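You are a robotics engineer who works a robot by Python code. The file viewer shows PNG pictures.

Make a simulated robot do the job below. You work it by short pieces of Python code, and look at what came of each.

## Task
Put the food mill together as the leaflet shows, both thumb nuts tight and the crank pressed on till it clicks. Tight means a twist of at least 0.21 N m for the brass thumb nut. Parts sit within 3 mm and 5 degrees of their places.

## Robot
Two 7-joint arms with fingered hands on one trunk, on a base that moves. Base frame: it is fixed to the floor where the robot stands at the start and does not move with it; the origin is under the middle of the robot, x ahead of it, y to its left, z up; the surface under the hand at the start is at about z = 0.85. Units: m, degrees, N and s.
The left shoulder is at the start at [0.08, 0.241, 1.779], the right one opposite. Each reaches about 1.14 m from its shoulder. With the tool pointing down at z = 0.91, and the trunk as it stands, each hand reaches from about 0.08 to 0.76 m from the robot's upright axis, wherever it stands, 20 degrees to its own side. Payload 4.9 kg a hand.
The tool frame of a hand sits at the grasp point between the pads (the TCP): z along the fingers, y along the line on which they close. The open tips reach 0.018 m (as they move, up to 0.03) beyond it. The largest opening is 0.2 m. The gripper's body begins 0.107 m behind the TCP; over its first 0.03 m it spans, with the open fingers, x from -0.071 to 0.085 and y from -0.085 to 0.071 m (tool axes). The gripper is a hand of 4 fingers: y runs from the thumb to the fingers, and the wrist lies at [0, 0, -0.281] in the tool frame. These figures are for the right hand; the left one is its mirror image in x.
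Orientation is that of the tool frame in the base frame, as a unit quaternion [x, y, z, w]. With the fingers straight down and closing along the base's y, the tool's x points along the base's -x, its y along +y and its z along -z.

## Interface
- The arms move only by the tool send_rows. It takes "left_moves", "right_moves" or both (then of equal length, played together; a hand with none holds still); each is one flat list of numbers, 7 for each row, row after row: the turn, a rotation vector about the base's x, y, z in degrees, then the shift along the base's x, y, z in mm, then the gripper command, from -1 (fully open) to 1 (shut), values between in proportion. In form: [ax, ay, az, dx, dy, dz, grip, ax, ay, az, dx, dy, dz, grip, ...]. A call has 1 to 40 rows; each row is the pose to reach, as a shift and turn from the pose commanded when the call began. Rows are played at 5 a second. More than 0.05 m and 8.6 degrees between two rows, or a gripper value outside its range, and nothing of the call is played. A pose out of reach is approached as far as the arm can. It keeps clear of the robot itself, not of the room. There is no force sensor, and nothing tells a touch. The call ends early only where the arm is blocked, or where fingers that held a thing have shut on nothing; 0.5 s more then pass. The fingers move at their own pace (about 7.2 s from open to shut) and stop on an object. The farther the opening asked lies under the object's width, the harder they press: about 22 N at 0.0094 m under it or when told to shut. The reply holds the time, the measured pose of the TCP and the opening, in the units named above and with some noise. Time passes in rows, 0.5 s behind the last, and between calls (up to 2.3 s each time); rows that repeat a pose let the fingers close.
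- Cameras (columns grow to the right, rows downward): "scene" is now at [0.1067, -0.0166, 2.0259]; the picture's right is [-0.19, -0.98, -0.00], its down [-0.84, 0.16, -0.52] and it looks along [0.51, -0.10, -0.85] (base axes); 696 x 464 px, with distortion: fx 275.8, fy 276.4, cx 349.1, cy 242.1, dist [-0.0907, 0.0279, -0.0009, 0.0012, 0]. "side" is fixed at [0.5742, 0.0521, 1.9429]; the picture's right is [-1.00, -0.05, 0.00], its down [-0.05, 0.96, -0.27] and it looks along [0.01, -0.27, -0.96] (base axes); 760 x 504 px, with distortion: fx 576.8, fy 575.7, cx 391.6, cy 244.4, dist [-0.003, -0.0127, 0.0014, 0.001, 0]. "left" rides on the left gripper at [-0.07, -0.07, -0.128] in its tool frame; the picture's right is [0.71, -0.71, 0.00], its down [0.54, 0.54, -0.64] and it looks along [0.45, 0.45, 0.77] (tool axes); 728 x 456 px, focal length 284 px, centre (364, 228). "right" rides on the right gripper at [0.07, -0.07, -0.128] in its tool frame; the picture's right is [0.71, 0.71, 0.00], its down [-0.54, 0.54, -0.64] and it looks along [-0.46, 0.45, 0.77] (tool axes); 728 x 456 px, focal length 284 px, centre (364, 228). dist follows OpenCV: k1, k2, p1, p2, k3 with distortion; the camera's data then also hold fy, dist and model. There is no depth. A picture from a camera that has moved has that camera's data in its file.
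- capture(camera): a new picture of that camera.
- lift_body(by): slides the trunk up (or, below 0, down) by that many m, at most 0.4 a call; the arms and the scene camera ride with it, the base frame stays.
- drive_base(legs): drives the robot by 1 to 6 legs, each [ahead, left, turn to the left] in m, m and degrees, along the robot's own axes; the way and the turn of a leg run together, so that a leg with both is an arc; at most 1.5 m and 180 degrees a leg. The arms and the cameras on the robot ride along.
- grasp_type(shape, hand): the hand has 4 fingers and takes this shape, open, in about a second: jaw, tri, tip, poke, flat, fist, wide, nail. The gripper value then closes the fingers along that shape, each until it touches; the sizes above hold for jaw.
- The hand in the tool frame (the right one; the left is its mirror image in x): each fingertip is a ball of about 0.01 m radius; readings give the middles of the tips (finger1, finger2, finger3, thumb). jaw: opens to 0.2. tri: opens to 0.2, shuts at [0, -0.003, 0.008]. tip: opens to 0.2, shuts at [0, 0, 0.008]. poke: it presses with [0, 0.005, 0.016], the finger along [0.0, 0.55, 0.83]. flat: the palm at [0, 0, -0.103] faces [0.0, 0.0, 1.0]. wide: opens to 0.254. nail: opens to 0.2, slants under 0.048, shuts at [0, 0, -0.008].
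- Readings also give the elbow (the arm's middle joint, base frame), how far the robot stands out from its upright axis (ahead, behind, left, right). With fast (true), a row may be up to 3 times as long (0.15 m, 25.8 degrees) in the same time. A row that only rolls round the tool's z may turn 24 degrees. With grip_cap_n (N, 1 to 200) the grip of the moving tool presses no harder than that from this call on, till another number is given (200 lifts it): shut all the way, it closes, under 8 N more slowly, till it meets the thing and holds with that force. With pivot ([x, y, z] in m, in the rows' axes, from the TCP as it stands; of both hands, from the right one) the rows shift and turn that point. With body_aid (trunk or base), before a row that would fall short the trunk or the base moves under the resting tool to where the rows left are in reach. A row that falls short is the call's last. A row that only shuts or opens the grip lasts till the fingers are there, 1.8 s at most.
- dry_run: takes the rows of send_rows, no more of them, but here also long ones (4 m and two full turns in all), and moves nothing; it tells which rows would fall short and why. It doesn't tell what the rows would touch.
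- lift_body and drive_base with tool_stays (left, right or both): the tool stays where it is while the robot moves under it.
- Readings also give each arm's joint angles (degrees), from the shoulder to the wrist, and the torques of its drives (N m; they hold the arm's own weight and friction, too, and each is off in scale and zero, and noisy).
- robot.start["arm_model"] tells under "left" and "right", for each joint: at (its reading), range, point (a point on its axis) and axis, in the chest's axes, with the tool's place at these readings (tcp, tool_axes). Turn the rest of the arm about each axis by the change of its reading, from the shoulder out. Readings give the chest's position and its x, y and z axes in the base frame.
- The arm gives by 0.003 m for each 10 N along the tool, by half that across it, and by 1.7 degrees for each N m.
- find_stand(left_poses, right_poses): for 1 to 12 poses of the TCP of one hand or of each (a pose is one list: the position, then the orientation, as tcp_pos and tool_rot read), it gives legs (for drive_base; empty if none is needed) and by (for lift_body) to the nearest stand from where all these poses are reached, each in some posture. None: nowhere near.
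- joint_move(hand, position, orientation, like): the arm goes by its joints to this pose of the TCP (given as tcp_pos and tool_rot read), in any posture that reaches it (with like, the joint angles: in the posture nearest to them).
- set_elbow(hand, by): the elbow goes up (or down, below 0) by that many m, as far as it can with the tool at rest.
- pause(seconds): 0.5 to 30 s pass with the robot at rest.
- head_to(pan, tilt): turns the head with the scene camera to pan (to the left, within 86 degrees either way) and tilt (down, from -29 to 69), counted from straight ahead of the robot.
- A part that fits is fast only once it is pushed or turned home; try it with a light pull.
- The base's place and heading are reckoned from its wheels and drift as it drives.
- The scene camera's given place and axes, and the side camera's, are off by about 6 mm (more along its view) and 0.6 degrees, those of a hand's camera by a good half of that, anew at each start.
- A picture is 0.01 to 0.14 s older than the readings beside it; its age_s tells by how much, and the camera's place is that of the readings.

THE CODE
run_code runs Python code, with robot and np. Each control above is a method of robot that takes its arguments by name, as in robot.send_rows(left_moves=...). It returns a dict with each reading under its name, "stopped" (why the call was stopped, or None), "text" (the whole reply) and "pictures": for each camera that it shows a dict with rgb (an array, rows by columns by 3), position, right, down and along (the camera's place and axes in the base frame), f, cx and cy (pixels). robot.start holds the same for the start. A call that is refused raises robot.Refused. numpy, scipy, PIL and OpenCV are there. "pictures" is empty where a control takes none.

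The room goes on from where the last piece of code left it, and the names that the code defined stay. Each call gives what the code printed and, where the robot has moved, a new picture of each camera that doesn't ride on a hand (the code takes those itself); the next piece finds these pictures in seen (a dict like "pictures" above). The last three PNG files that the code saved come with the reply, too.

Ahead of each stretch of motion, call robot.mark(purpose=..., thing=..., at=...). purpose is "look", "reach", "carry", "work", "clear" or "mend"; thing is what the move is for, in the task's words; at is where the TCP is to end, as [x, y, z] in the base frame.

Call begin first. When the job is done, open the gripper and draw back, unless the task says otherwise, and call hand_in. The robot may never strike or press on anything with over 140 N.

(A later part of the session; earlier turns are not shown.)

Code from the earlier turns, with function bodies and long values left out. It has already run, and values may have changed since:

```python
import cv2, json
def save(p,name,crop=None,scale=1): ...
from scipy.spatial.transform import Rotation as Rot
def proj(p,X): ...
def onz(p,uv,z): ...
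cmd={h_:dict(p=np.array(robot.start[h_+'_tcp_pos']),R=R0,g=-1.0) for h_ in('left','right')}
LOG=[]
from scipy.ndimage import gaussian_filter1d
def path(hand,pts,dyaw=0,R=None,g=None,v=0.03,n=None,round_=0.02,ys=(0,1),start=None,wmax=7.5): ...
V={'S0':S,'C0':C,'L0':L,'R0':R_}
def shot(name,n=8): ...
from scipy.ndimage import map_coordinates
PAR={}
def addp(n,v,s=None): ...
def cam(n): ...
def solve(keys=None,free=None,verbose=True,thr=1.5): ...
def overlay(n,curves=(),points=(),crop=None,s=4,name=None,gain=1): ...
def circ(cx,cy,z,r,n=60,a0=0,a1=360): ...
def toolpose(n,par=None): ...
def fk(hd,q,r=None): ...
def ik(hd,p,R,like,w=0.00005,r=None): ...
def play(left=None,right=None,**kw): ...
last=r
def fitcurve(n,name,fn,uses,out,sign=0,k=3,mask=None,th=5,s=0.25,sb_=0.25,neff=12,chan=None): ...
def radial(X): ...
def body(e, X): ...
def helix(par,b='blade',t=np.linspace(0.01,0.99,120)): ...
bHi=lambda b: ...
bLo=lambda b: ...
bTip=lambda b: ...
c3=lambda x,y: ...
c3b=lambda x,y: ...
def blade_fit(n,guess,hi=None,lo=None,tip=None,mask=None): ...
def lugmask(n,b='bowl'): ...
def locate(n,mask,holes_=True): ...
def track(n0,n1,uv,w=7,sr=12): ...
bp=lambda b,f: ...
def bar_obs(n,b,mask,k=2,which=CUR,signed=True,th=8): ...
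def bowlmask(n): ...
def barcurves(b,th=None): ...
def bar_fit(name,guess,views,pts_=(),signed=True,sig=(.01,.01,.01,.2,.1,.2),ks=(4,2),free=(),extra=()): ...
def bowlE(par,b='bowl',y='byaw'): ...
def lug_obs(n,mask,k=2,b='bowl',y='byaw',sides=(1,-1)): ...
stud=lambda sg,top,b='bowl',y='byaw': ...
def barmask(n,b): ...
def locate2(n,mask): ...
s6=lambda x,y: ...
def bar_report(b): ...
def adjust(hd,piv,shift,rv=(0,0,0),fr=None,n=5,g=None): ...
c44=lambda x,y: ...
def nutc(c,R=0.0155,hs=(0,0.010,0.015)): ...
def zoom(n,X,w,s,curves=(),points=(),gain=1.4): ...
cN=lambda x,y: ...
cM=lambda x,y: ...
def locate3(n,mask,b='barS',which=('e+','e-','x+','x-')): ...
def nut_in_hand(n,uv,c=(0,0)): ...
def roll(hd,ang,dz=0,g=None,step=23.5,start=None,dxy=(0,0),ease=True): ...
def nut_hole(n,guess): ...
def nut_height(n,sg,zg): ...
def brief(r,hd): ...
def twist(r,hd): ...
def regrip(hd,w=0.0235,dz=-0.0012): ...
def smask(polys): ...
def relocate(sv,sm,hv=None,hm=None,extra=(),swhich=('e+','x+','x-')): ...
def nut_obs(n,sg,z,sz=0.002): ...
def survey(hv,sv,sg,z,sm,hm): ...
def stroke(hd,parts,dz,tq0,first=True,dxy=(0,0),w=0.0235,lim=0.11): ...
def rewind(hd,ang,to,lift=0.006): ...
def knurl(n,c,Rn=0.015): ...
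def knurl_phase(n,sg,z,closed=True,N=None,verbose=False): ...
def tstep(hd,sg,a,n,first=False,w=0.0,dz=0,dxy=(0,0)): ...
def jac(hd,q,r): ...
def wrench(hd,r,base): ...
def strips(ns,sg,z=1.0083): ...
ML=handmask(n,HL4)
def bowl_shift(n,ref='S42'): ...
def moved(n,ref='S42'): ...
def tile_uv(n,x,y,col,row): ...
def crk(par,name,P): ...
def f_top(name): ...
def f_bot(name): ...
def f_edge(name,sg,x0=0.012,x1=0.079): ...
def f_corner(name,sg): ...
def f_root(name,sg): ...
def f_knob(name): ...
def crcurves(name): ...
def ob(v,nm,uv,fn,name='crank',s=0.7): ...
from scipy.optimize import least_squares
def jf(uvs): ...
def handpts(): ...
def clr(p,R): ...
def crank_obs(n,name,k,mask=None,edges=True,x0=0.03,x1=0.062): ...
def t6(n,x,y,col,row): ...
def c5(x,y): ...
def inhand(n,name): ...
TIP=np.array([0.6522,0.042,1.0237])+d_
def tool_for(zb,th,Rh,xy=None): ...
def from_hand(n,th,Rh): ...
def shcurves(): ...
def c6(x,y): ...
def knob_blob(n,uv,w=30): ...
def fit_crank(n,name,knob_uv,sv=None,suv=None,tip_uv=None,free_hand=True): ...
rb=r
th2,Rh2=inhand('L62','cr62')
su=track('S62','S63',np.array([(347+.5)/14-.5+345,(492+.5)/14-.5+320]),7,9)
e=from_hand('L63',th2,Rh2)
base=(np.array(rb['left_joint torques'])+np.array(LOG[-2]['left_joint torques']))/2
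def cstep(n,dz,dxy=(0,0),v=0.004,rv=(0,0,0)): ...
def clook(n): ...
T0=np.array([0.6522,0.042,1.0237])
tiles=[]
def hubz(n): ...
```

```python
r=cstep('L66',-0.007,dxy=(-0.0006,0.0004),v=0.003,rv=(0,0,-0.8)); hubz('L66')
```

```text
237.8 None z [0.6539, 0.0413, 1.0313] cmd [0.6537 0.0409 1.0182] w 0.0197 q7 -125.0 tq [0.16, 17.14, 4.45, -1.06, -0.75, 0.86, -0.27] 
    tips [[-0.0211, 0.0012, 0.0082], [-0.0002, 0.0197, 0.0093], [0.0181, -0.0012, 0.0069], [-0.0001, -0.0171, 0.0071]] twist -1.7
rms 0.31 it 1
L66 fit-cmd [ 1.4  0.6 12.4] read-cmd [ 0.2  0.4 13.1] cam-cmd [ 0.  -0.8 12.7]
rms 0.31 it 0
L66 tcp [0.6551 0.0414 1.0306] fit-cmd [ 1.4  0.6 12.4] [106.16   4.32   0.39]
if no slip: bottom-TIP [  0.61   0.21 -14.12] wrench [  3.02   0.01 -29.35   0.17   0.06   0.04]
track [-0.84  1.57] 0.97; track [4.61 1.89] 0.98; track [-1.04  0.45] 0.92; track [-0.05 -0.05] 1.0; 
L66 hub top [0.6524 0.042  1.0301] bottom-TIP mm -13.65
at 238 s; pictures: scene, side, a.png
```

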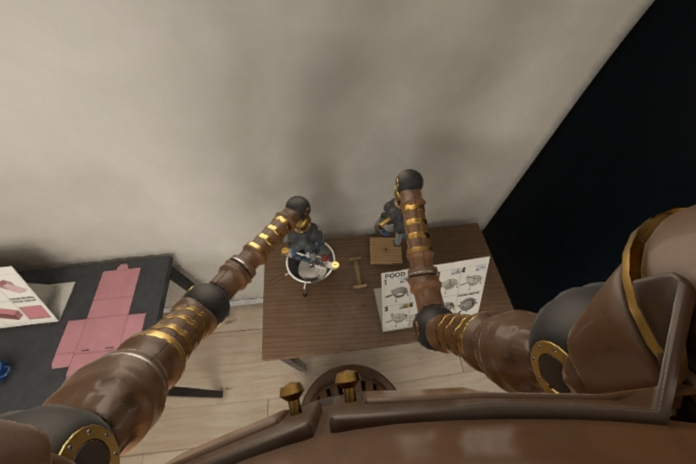

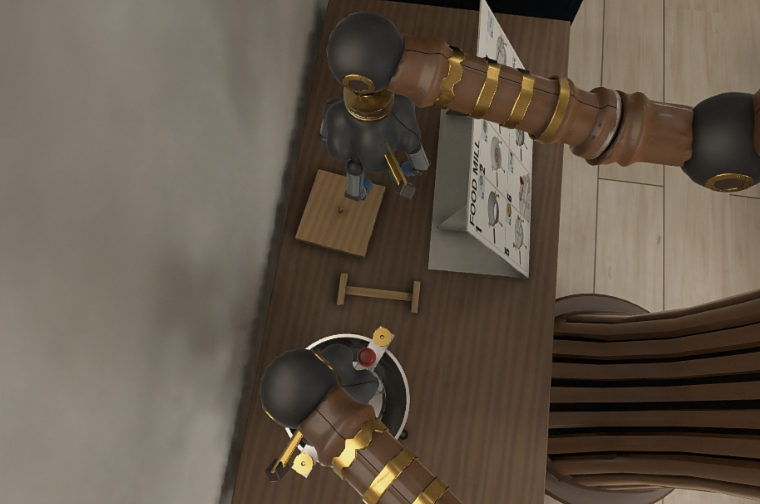

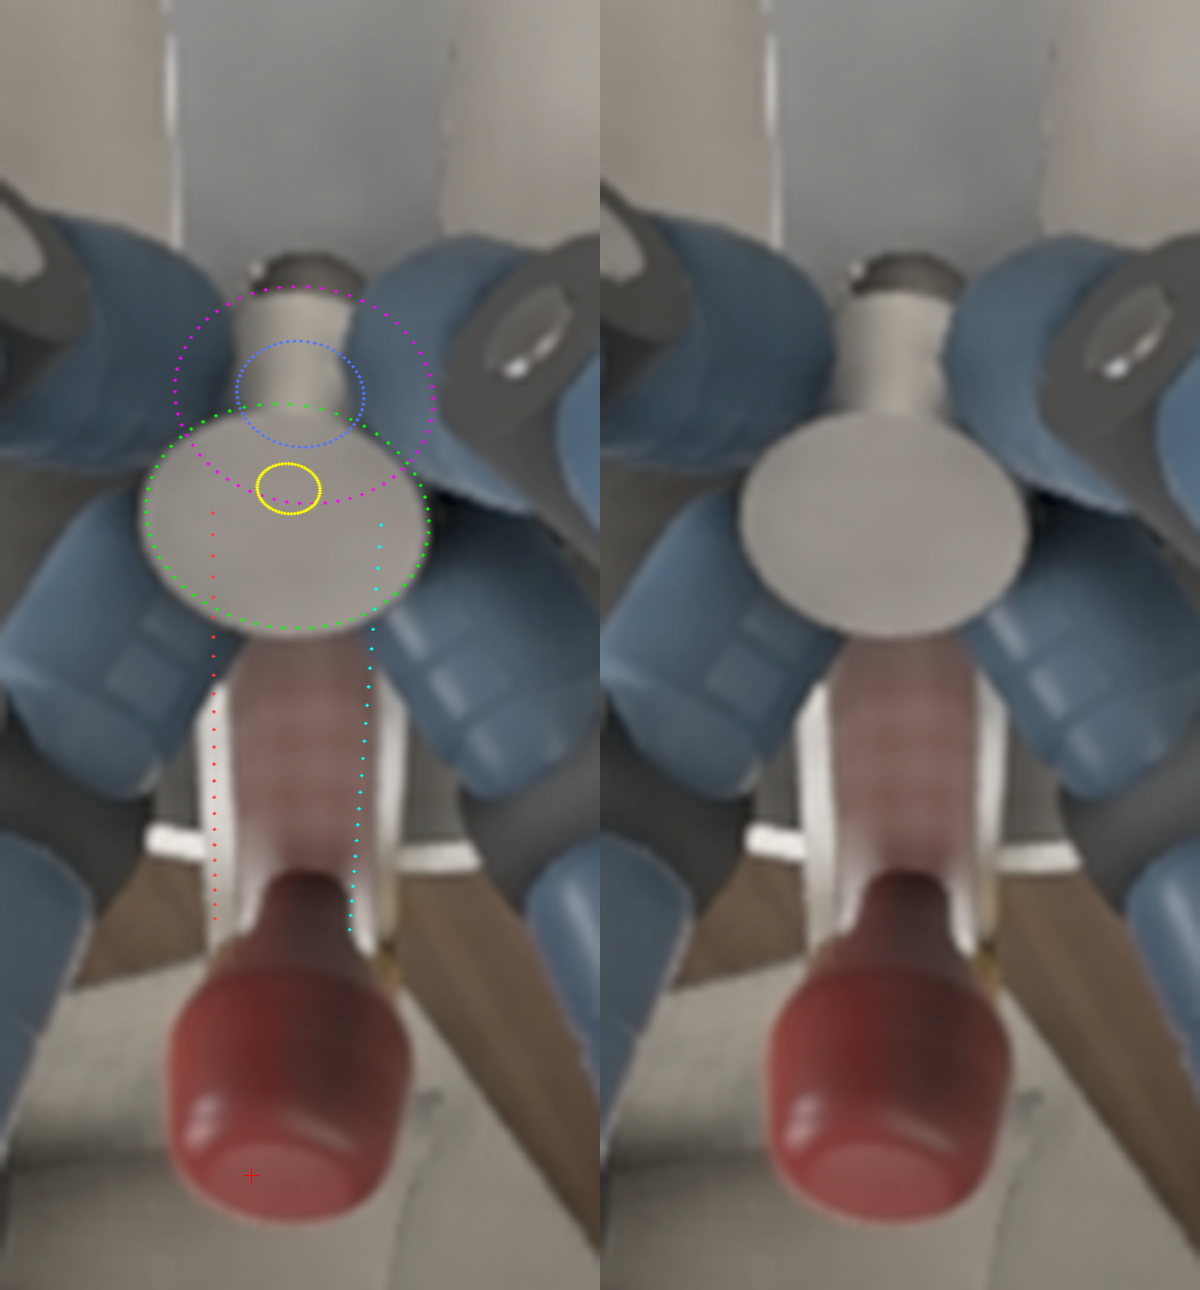

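```python
robot.mark(purpose='work',thing='crank',at=[0.6541,0.0408,1.0340])
r=cstep('L67',1.0340-cmd['left']['p'][2],dxy=(0.0005,-0.0002),v=0.005); hubz('L67')
save(V['L67'],'/tmp/b.png',scale=2)
```

```text
239.1 None z [0.6533, 0.0419, 1.0333] cmd [0.6542 0.0407 1.034 ] w 0.0196 q7 -124.5 tq [-0.15, 28.19, 9.9, 9.77, 0.3, -0.56, -0.42] 
    tips [[-0.0204, 0.0018, 0.0075], [-0.0005, 0.0201, 0.0091], [0.018, -0.002, 0.0069], [-0.0001, -0.0171, 0.0071]] twist -2.6
rms 0.35 it 1
L67 fit-cmd [-0.   1.6 -0.1] read-cmd [-0.9  1.2 -0.7] cam-cmd [-0.6  0.3  1.5]
rms 0.35 it 0
L67 tcp [0.6542 0.0423 1.0339] fit-cmd [-0.   1.6 -0.1] [106.16   4.24   0.57]
if no slip: bottom-TIP [ -0.25   1.15 -10.83] wrench [-1.24  0.46  2.99  0.02  0.01 -0.09]
track [-0.24  0.88] 0.97; track [9.1  1.18] 0.99; track [-2.24  0.1 ] 0.94; track [-0.05 -0.06] 1.0; 
L67 hub top [0.6516 0.0426 1.0324] bottom-TIP mm -11.27
at 239 s; pictures: scene, side, a.png, b.png
```

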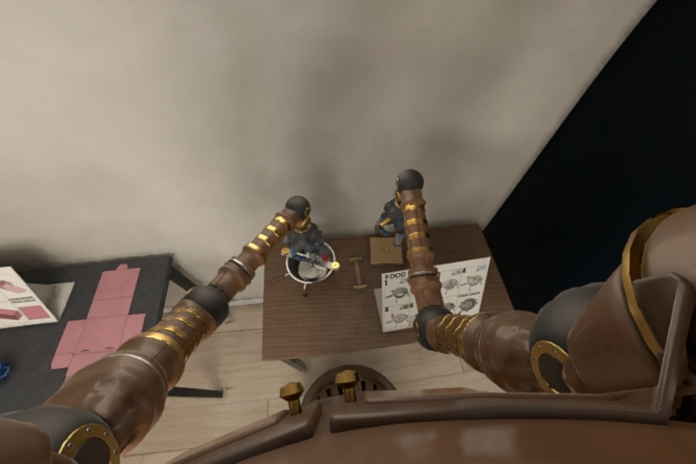

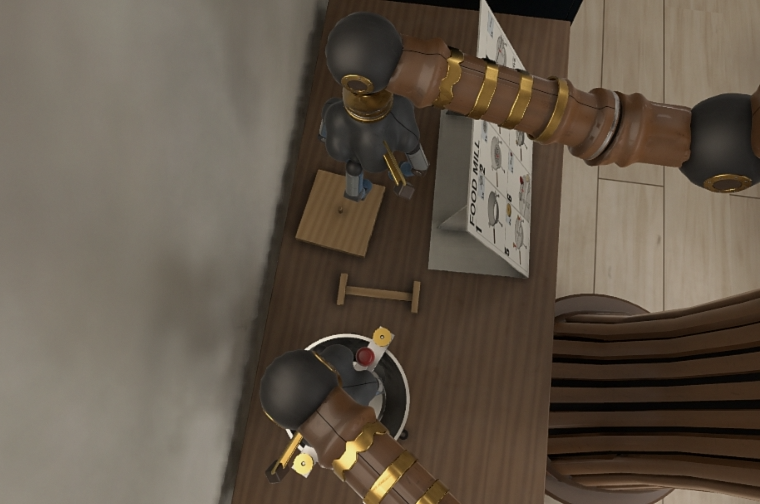

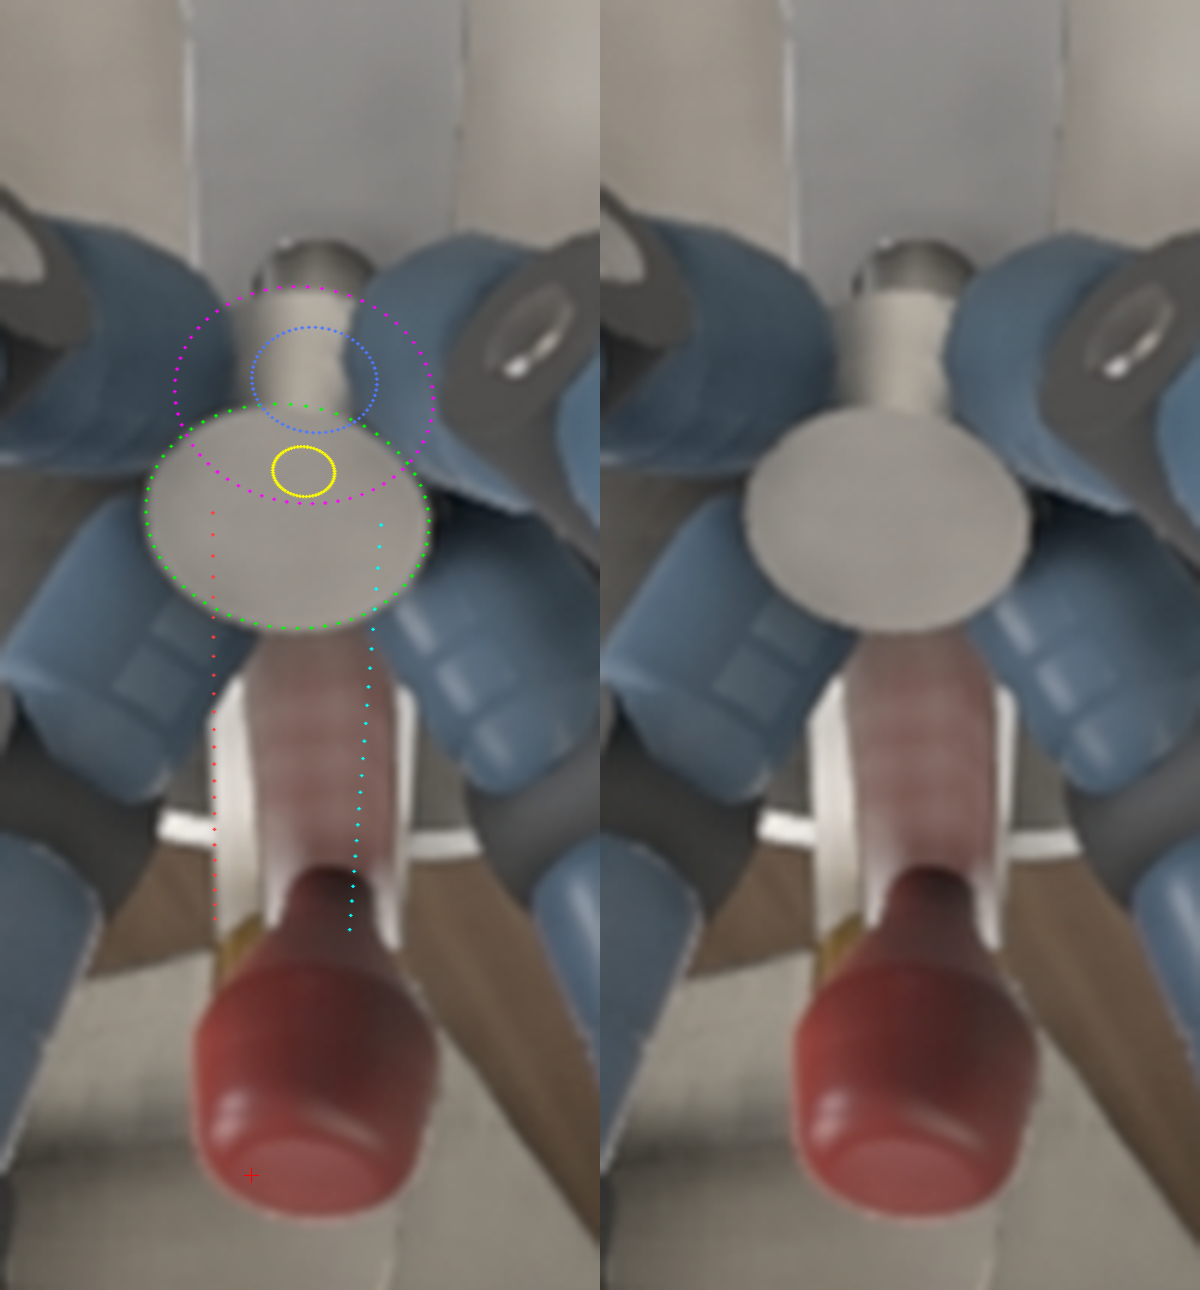

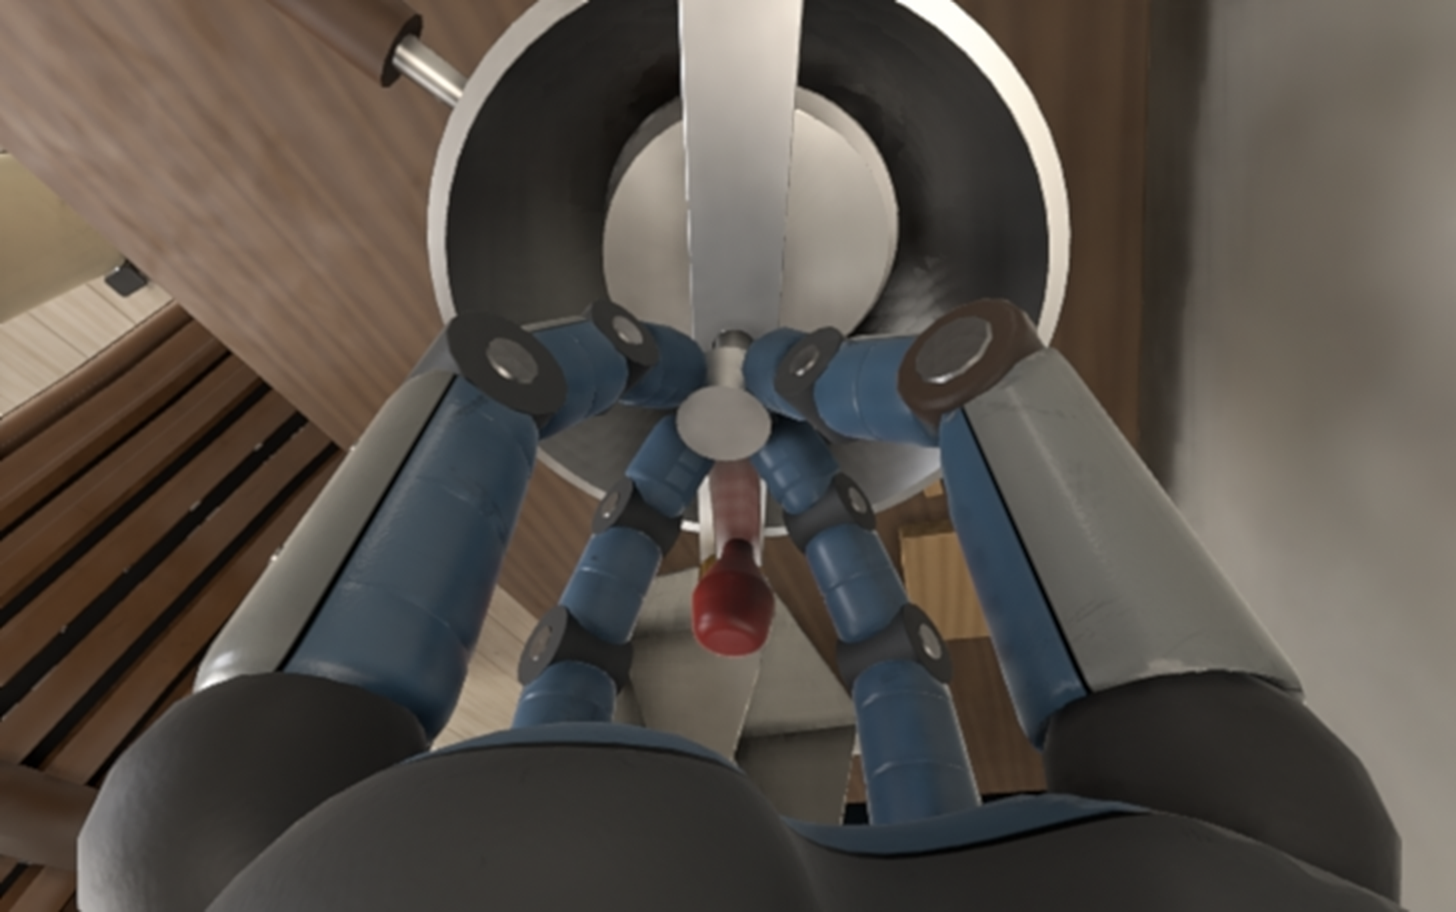

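```python
def ortho(n,z,half=0.075,res=0.00025):
    g=np.arange(-half,half,res); a=PAR['byaw'][0]; ex=np.array([-np.sin(a),np.cos(a),0]); ey=np.array([np.cos(a),np.sin(a),0])
    X=np.r_[PAR['bowl'][:2],z]+g[None,:,None]*ex+g[:,None,None]*ey; U=proj(cam(n),X.reshape(-1,3)).reshape(len(g),len(g),2).astype(np.float32)
    return cv2.remap(V[n]['rgb'],U[...,0],U[...,1],cv2.INTER_CUBIC)
O={n:ortho(n,0.917) for n in('L63','L64','L65','L66','L67')}
save(np.vstack([np.hstack([O['L64'],O['L65']]),np.hstack([O['L66'],O['L67']])]),'/tmp/a.png')
def polar(n,z=0.917):
    a=PAR['byaw'][0]+np.radians(np.arange(70,291,1.)); rr=np.arange(0.048,0.072,0.0001)
    X=np.r_[PAR['bowl'][:2],z]+np.stack([np.cos(a)[None]*rr[:,None],np.sin(a)[None]*rr[:,None],0*a[None]*rr[:,None]],-1); U=proj(cam(n),X.reshape(-1,3)).reshape(len(rr),len(a),2).astype(np.float32)
    return cv2.remap(V[n]['rgb'].astype(np.float32),U[...,0],U[...,1],cv2.INTER_CUBIC)
Pp={n:polar(n) for n in O}
save(np.vstack([cv2.resize(np.clip(Pp[n],0,255).astype(np.uint8),None,fx=5,fy=1) for n in O]),'/tmp/b.png')
```

```text
at 239 s; pictures: a.png, b.png
```

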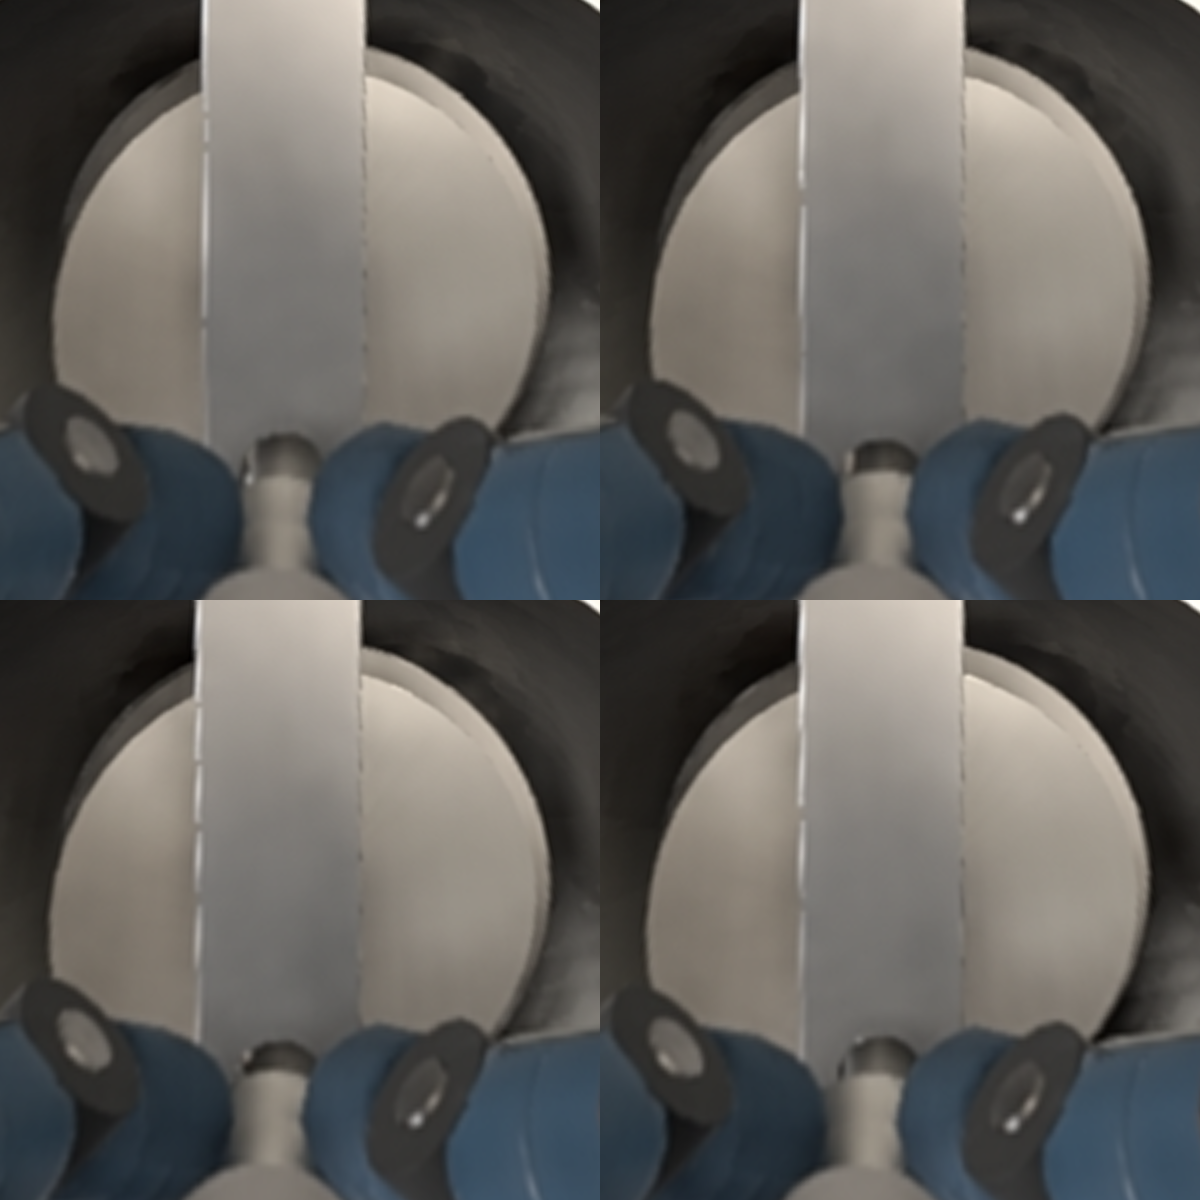

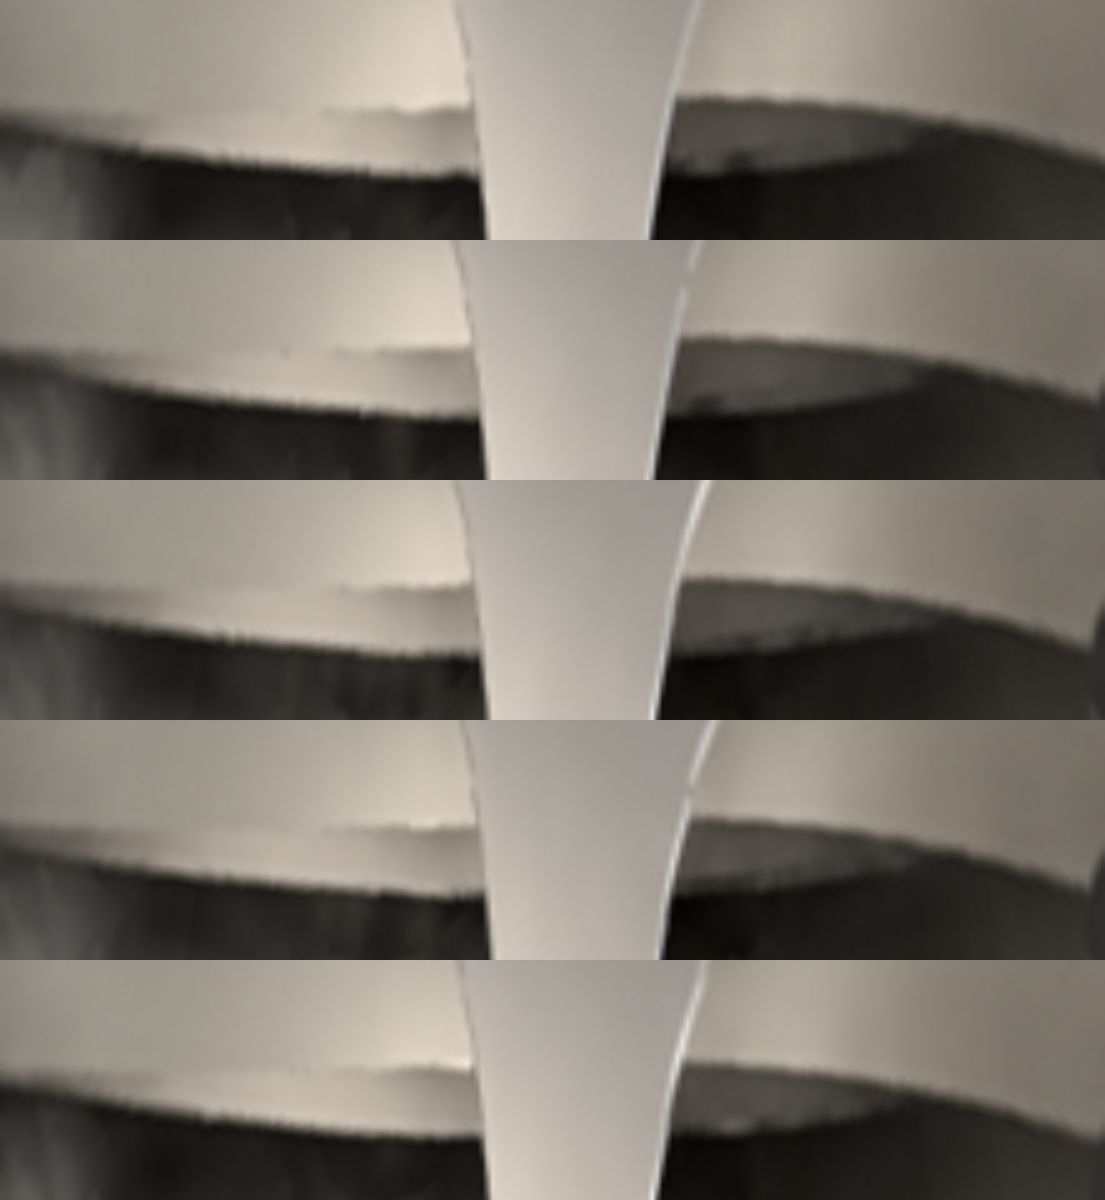

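```python
from scipy.ndimage import gaussian_filter
ang=np.arange(70,291,1.); rr=np.arange(0.048,0.072,0.0001)
def edge(n,guess,sel,k=20):
    g=gaussian_filter(Pp[n].mean(2),(4,1.0),order=(1,0)); out=[]
    for j in sel:
        i0=int(guess[j]); d=-g[i0-k:i0+k+1,j]; i=np.argmax(d); w=np.clip(d-0.6*d[i],0,None)*(np.abs(np.arange(len(d))-i)<12); out.append(rr[0]+1e-4*(i0-k+(w*np.arange(len(d))).sum()/w.sum()))
    return np.array(out)
guess=np.interp(np.arange(221)*5,[0,350,470,690,800,900,1000,1100],[118,112,108,98,100,115,140,170])
sel=np.r_[np.arange(0,4),np.arange(76,92),np.arange(141,216)]
Ed={n:edge(n,guess,sel) for n in O}
a=PAR['byaw'][0]+np.radians(ang[sel]); nrm=np.c_[np.cos(a),np.sin(a)]
def pred(n,x,geo):
    t=np.radians(np.arange(40,320,1.)); aa_=PAR['byaw'][0]+t
    X=np.c_[PAR['bowl'][0]+x[0]+geo[0]*np.cos(aa_),PAR['bowl'][1]+x[1]+geo[0]*np.sin(aa_),geo[1]+x[2]+geo[2]*(t-np.pi)]
    o=cam(n)['position']; Y=o+(X-o)*((0.917-o[2])/(X[:,2]-o[2]))[:,None]; d=Y[:,:2]-PAR['bowl'][:2]; th_=(np.arctan2(d[:,1],d[:,0])-PAR['byaw'][0])%(2*np.pi)
    return np.interp(np.radians(ang[sel]),th_,np.linalg.norm(d,axis=1))
geo=least_squares(lambda g:np.concatenate([(pred(n,[0,0,0],g)-Ed[n])*1e3 for n in('L63','L64','L65','L66')]),[0.0593,0.917,0.003],x_scale=1e-3).x; print(geo)
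for n in O:
    s=least_squares(lambda x:np.r_[(pred(n,x,geo)-Ed[n])/0.0002,x[:2]/0.0004],[0,0,0],x_scale=1e-3); sd=np.sqrt(np.diag(np.linalg.inv(s.jac.T@s.jac)))
    res=(Ed[n]-pred(n,[0,0,0],geo))*1e3
    print(n,(s.x*1e3).round(2),(sd*1e3).round(2),'rms',np.sqrt(np.mean(s.fun**2)).round(2),'raw',[round(res[i:j].mean(),2) for i,j in((0,4),(4,20),(20,40),(40,60),(60,80),(80,95))])
shot('C67')
A=[overlay(n,crop=(340,340,420,420),s=8,gain=1.6) for n in('S64','S66','S67')]
B=[overlay(n,crop=(275,225,355,305),s=8,gain=1.2) for n in('C62','C67','C67')]
save(np.vstack([np.hstack(A),np.hstack(B)]),'/tmp/a.png')
```

```text
[0.0586 0.9228 0.0038]
L63 [ 1.1  -0.02  2.29] [0.05 0.03 0.18] rms 0.89 raw [np.float64(1.23), np.float64(0.74), np.float64(-0.36), np.float64(-0.6), np.float64(-0.46), np.float64(-0.17)]
L64 [ 0.92 -0.01  1.81] [0.05 0.03 0.17] rms 0.96 raw [np.float64(0.88), np.float64(0.68), np.float64(-0.34), np.float64(-0.54), np.float64(-0.38), np.float64(-0.07)]
L65 [0.54 0.18 1.84] [0.05 0.03 0.17] rms 1.35 raw [np.float64(0.26), np.float64(0.56), np.float64(-0.14), np.float64(-0.23), np.float64(0.05), np.float64(0.52)]
L66 [0.62 0.23 2.16] [0.05 0.03 0.17] rms 1.44 raw [np.float64(0.34), np.float64(0.64), np.float64(-0.16), np.float64(-0.19), np.float64(0.14), np.float64(0.6)]
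L67 [1.07 0.9  5.59] [0.05 0.03 0.17] rms 0.73 raw [np.float64(1.9), np.float64(0.66), np.float64(0.43), np.float64(0.52), np.float64(0.89), np.float64(1.43)]
at 239 s; pictures: a.png
```

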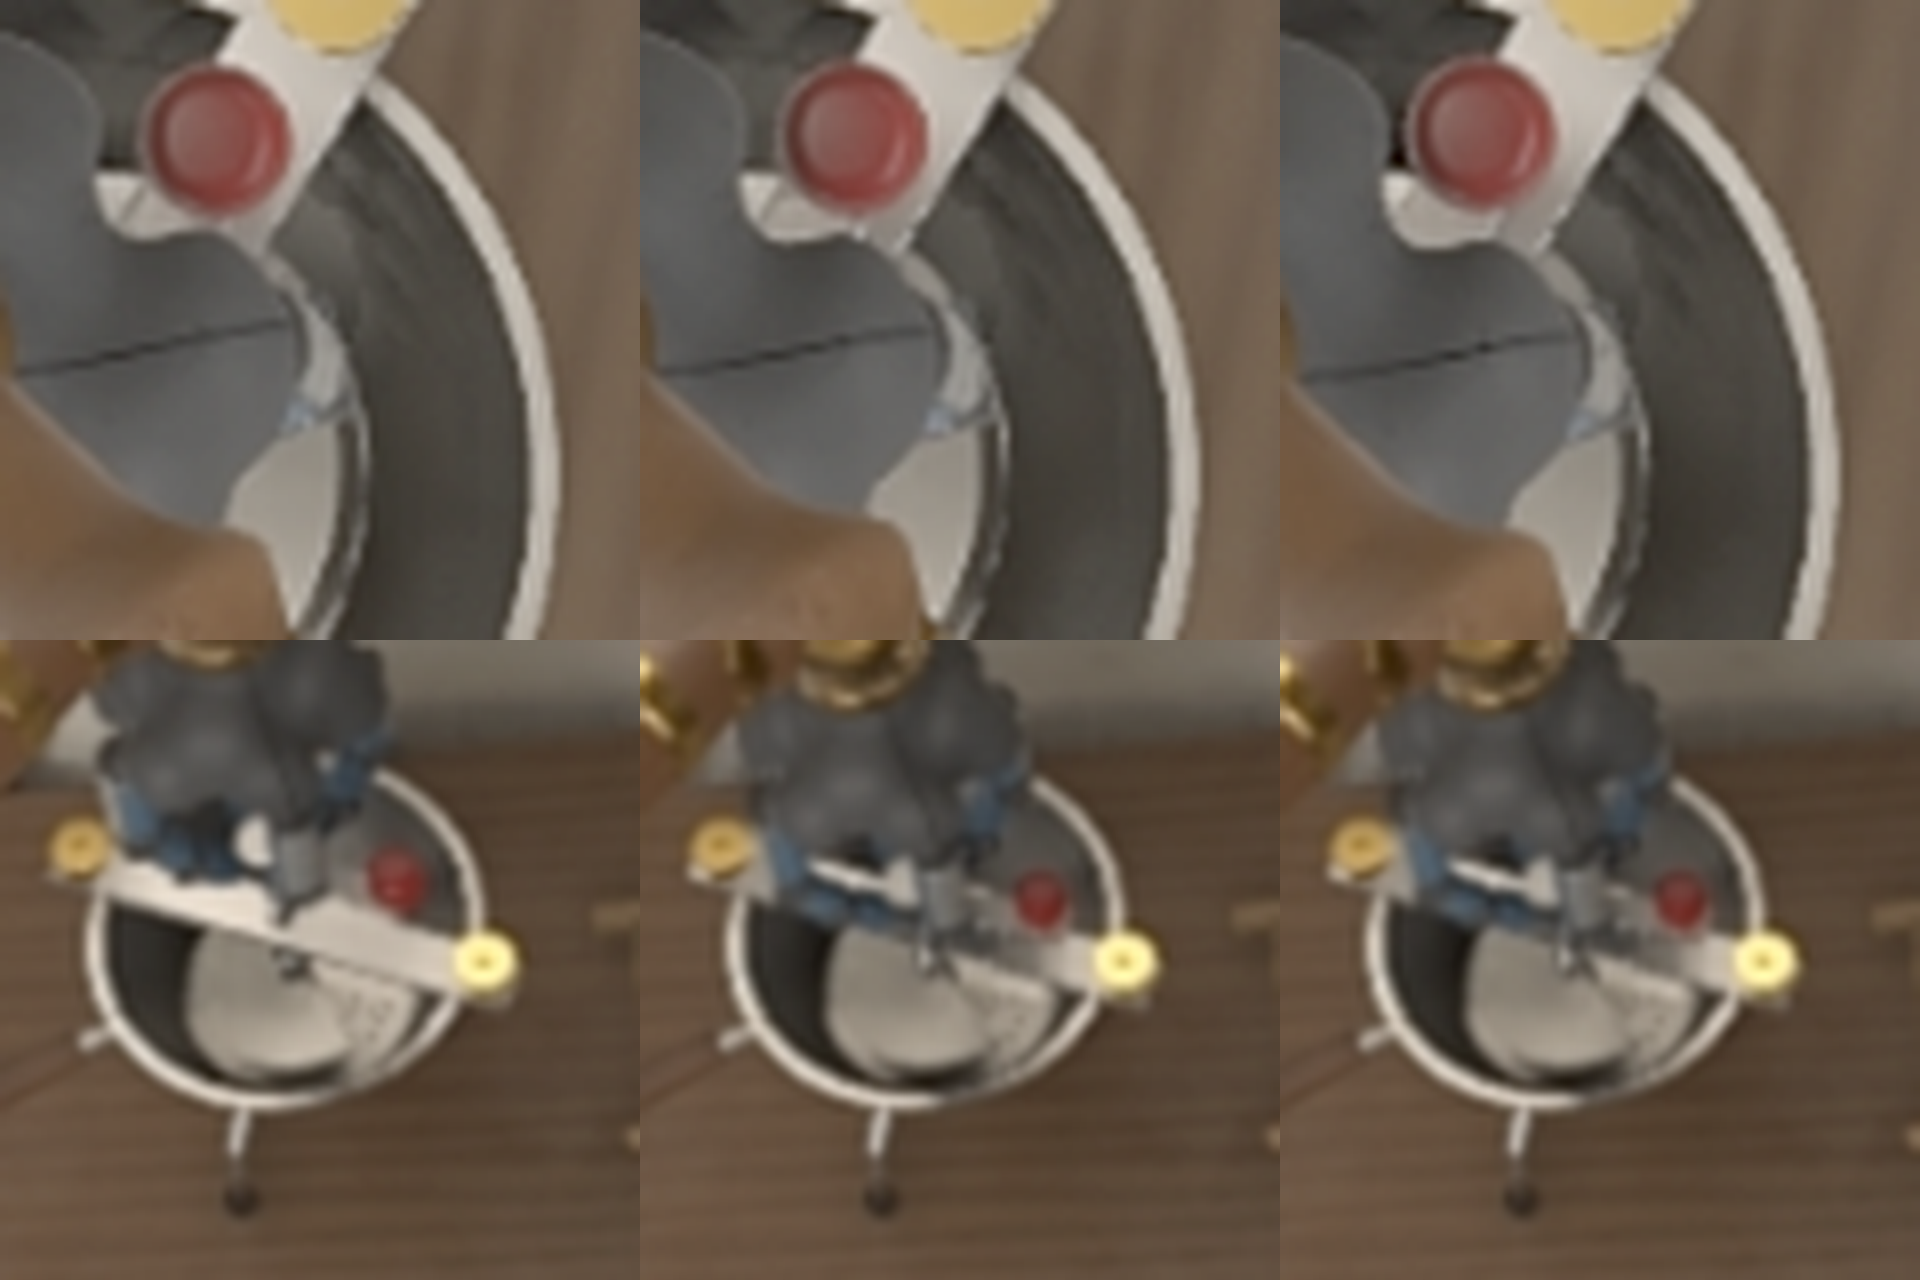

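```python
def blob_circle(n,uv,r0,chan,sign=-1,angs=np.arange(0,360,6.),k=2.5):
    g=V[n]['rgb'].astype(float)@np.array(chan,float); uv=np.array(uv,float); r_=r0
    for it in range(3):
        P=[]
        for a_ in np.radians(angs):
            s=np.arange(r_-k,r_+k,0.05); d=np.array([np.cos(a_),np.sin(a_)]); q=uv+s[:,None]*d; pr=map_coordinates(g,[q[:,1],q[:,0]],order=3); dd=sign*gaussian_filter1d(pr,8,order=1,mode='nearest'); P.append(q[np.argmax(dd)])
        P=np.array(P); s=least_squares(lambda x:np.linalg.norm(P-x[:2],axis=1)-x[2],np.r_[uv,r_],loss='soft_l1',f_scale=0.2); uv,r_=s.x[:2],s.x[2]
    return uv,r_,np.std(s.fun)
RED=(1,-0.6,-0.5)
zk=0.016  # height of the knob's widest part above the hub top
for n in('S50','S57','S58'):
    uk,rk,sk=blob_circle(n,(477,301.5),7.7,RED); uh,rh,sh=blob_circle(n,(513.5,311),7.2,(.33,.33,.33),angs=np.arange(-120,130,6.))
    Xk=onz(cam(n),uk,0.870+zk); Xh=onz(cam(n),uh,0.870); print(n,uk.round(2),round(rk,2),round(sk,2),uh.round(2),round(rh,2),round(sh,2),'dist',np.linalg.norm((Xk-Xh)[:2]).round(5))
Dk=np.linalg.norm((Xk-Xh)[:2])
tipS=onz(cam('S59'),blob_circle('S59',proj(cam('S59'),TIP),2.0,(.33,.33,.33),k=1.0)[0],1.0237); print('tip in side',tipS,TIP)
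for n,z in(('62',1.0752),('63',1.047),('64',1.0345),('65',1.0305),('66',1.0305),('67',1.033)):
    uk,rk,sk=blob_circle('S'+n,(367.5,356),9,RED,k=3.5); uk,rk,sk=blob_circle('S'+n,uk,rk,RED,k=2); Xk=onz(cam('S'+n),uk,z+zk)
    p=cam('L'+n); o=p['position']; d=PAR['cr'+n][:3]-o
    t=least_squares(lambda t:np.linalg.norm((o+t*d-Xk)[:2])-Dk,[1.0]).x[0]; X=o+t*d; v=Xk-X
    print(n,uk.round(2),round(rk,2),round(sk,2),'hub top',X.round(4),'bottom-TIP',((X-[0,0,0.02]-TIP)*1000).round(2),'yaw',np.degrees(np.arctan2(v[1],v[0])).round(1),'below tcp',round((toolpose('L'+n)[0][2]-X[2])*1000,2))
```

```text
S50 [476.41 301.16] 7.63 0.14 [513.31 310.21] 7.04 0.15 dist 0.0715
S57 [476.41 301.19] 7.61 0.14 [513.3 310.2] 7.04 0.15 dist 0.07147
S58 [476.4  301.18] 7.6 0.14 [513.29 310.21] 7.05 0.15 dist 0.07148
tip in side [0.6521 0.043  1.0237] [0.6524 0.042  1.0237]
62 [369.69 355.21] 9.41 0.29 hub top [0.652  0.0406 1.0756] bottom-TIP [-0.46 -1.33 31.94] yaw -124.2 below tcp 0.62
63 [367.43 356.44] 9.29 0.14 hub top [0.6524 0.0427 1.048 ] bottom-TIP [-0.03  0.71  4.27] yaw -120.4 below tcp -0.0
64 [366.89 357.22] 9.16 0.19 hub top [0.6532 0.0431 1.0355] bottom-TIP [ 0.75  1.15 -8.16] yaw -119.9 below tcp 0.17
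65 [366.5  356.93] 9.1 0.21 hub top [0.6532 0.0428 1.0314] bottom-TIP [  0.76   0.86 -12.31] yaw -119.2 below tcp 0.04
66 [366.49 356.87] 9.1 0.23 hub top [0.653  0.0428 1.0313] bottom-TIP [  0.56   0.9  -12.42] yaw -119.0 below tcp -0.69
67 [365.1 356.4] 9.06 0.2 hub top [0.6525 0.0438 1.0343] bottom-TIP [ 0.04  1.84 -9.43] yaw -116.7 below tcp -0.39
at 239 s; pictures: none, as the robot has not moved
```

```python
robot.mark(purpose='work',thing='crank',at=[0.6541,0.0407,1.0305])
c=cmd['left']; Rn=Rot.from_rotvec([0,0,-3.2],degrees=True)*c['R']
zs=[1.0325,1.030,1.026,1.021,1.016,1.012]; xs=np.linspace(0.6541,0.6533,6); ys=np.linspace(0.0403,0.0409,6)
ps=[(np.array([x,y,z]),Rn,c['g']) for x,y,z in zip(xs,ys,zs)]
r=play(left=ps,quiet=True); brief(r,'left'); clook('L68'); hubz('L68')
def sidecheck(n,z=1.031):
    uk,rk,sk=blob_circle('S'+n,(367.5,356),9,RED,k=3.5); uk,rk,sk=blob_circle('S'+n,uk,rk,RED,k=2); Xk=onz(cam('S'+n),uk,z+zk)
    p=cam('L'+n); o=p['position']; d=PAR['cr'+n][:3]-o
    t=least_squares(lambda t:np.linalg.norm((o+t*d-Xk)[:2])-Dk,[1.0]).x[0]; X=o+t*d; v=Xk-X
    print(n,uk.round(2),round(rk,2),round(sk,2),'hub top',X.round(4),'bottom-TIP',((X-[0,0,0.02]-TIP)*1000).round(2),'yaw',np.degrees(np.arctan2(v[1],v[0])).round(1),'below tcp',round((toolpose('L'+n)[0][2]-X[2])*1000,2))
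def bladez(n):
    Pp[n]=polar(n); Ed[n]=edge(n,guess,sel)
    s=least_squares(lambda x:np.r_[(pred(n,x,geo)-Ed[n])/0.0002,x[:2]/0.0004],[0,0,0],x_scale=1e-3); print(n,'blade (seated = 2.0)',(s.x*1e3).round(2),'rms',np.sqrt(np.mean(s.fun**2)).round(2))
sidecheck('68'); bladez('L68')
```

```text
240.7 None z [0.6537, 0.0407, 1.0296] cmd [0.6533 0.0409 1.012 ] w 0.0203 q7 -127.9 tq [1.98, 10.04, 2.75, -4.8, -1.27, 0.96, -0.43] 
    tips [[-0.0204, 0.0018, 0.0075], [-0.0005, 0.0201, 0.0091], [0.0169, -0.002, 0.007], [-0.0001, -0.0171, 0.0071]] twist -2.7
rms 0.36 it 1
L68 fit-cmd [ 1.9  0.2 17.2] read-cmd [ 0.4 -0.2 17.6] cam-cmd [ 0.1 -1.1 17.9]
rms 0.36 it 0
L68 tcp [0.6552 0.0411 1.0292] fit-cmd [ 1.9  0.2 17.2] [103.05   4.21   0.71]
if no slip: bottom-TIP [  0.77   0.04 -15.47] wrench [  3.59   2.34 -41.12  -0.06   0.07  -0.09]
track [-0.99  3.1 ] 0.97; track [8.59 3.27] 0.98; track [-0.09  0.82] 0.95; track [-0.05 -0.05] 1.0; 
L68 hub top [0.6527 0.0418 1.0301] bottom-TIP mm -13.56
68 [367.16 357.09] 9.1 0.27 hub top [0.6532 0.0425 1.0311] bottom-TIP [  0.72   0.52 -12.56] yaw -120.1 below tcp -1.9
L68 blade (seated = 2.0) [1.66 0.8  5.33] rms 0.85
at 241 s; pictures: scene, side, a.png
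```

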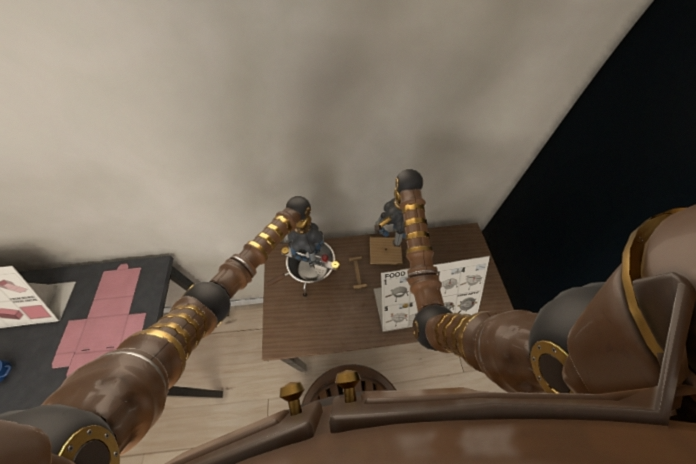

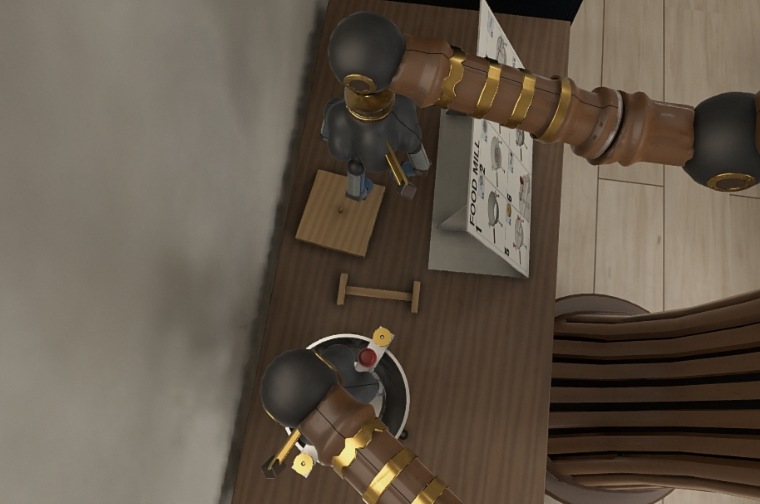

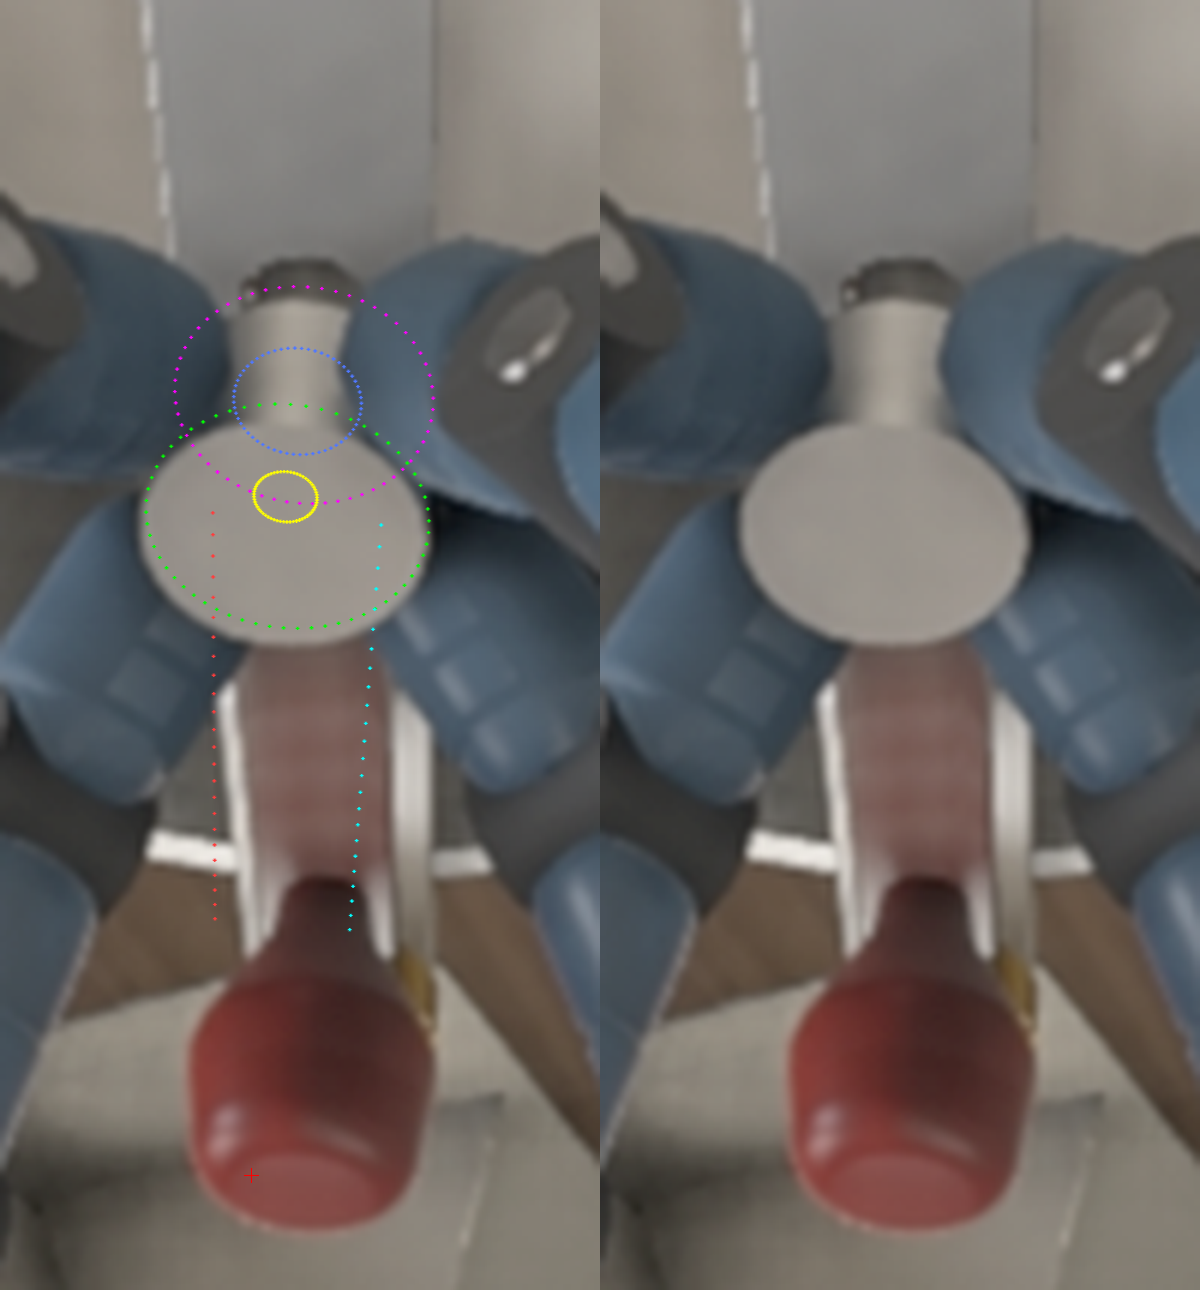

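```python
names=['L62','L63','L64','L65','L66','L67','L68']
def polar2(n,z=0.917,a0=55,a1=305):
    a=PAR['byaw'][0]+np.radians(np.arange(a0,a1,0.25)); rr=np.arange(0.052,0.070,0.0001)
    X=np.r_[PAR['bowl'][:2],z]+np.stack([np.cos(a)[None]*rr[:,None],np.sin(a)[None]*rr[:,None],0*a[None]*rr[:,None]],-1); U=proj(cam(n),X.reshape(-1,3)).reshape(len(rr),len(a),2)
    return map_coordinates(V[n]['rgb'].astype(float).mean(2),[U[...,1],U[...,0]],order=3)
P2={n:polar2(n) for n in names}
save(np.vstack([np.clip(P2[n]*1.2,0,255).astype(np.uint8) for n in names]),'/tmp/a.png')
import matplotlib; matplotlib.use('Agg')
```

```text
Traceback (most recent call last):
  File "code118", line 9, in <module>
    import matplotlib; matplotlib.use('Agg')
    ^^^^^^^^^^^^^^^^^
ModuleNotFoundError: No module named 'matplotlib'
at 241 s; pictures: a.png
```

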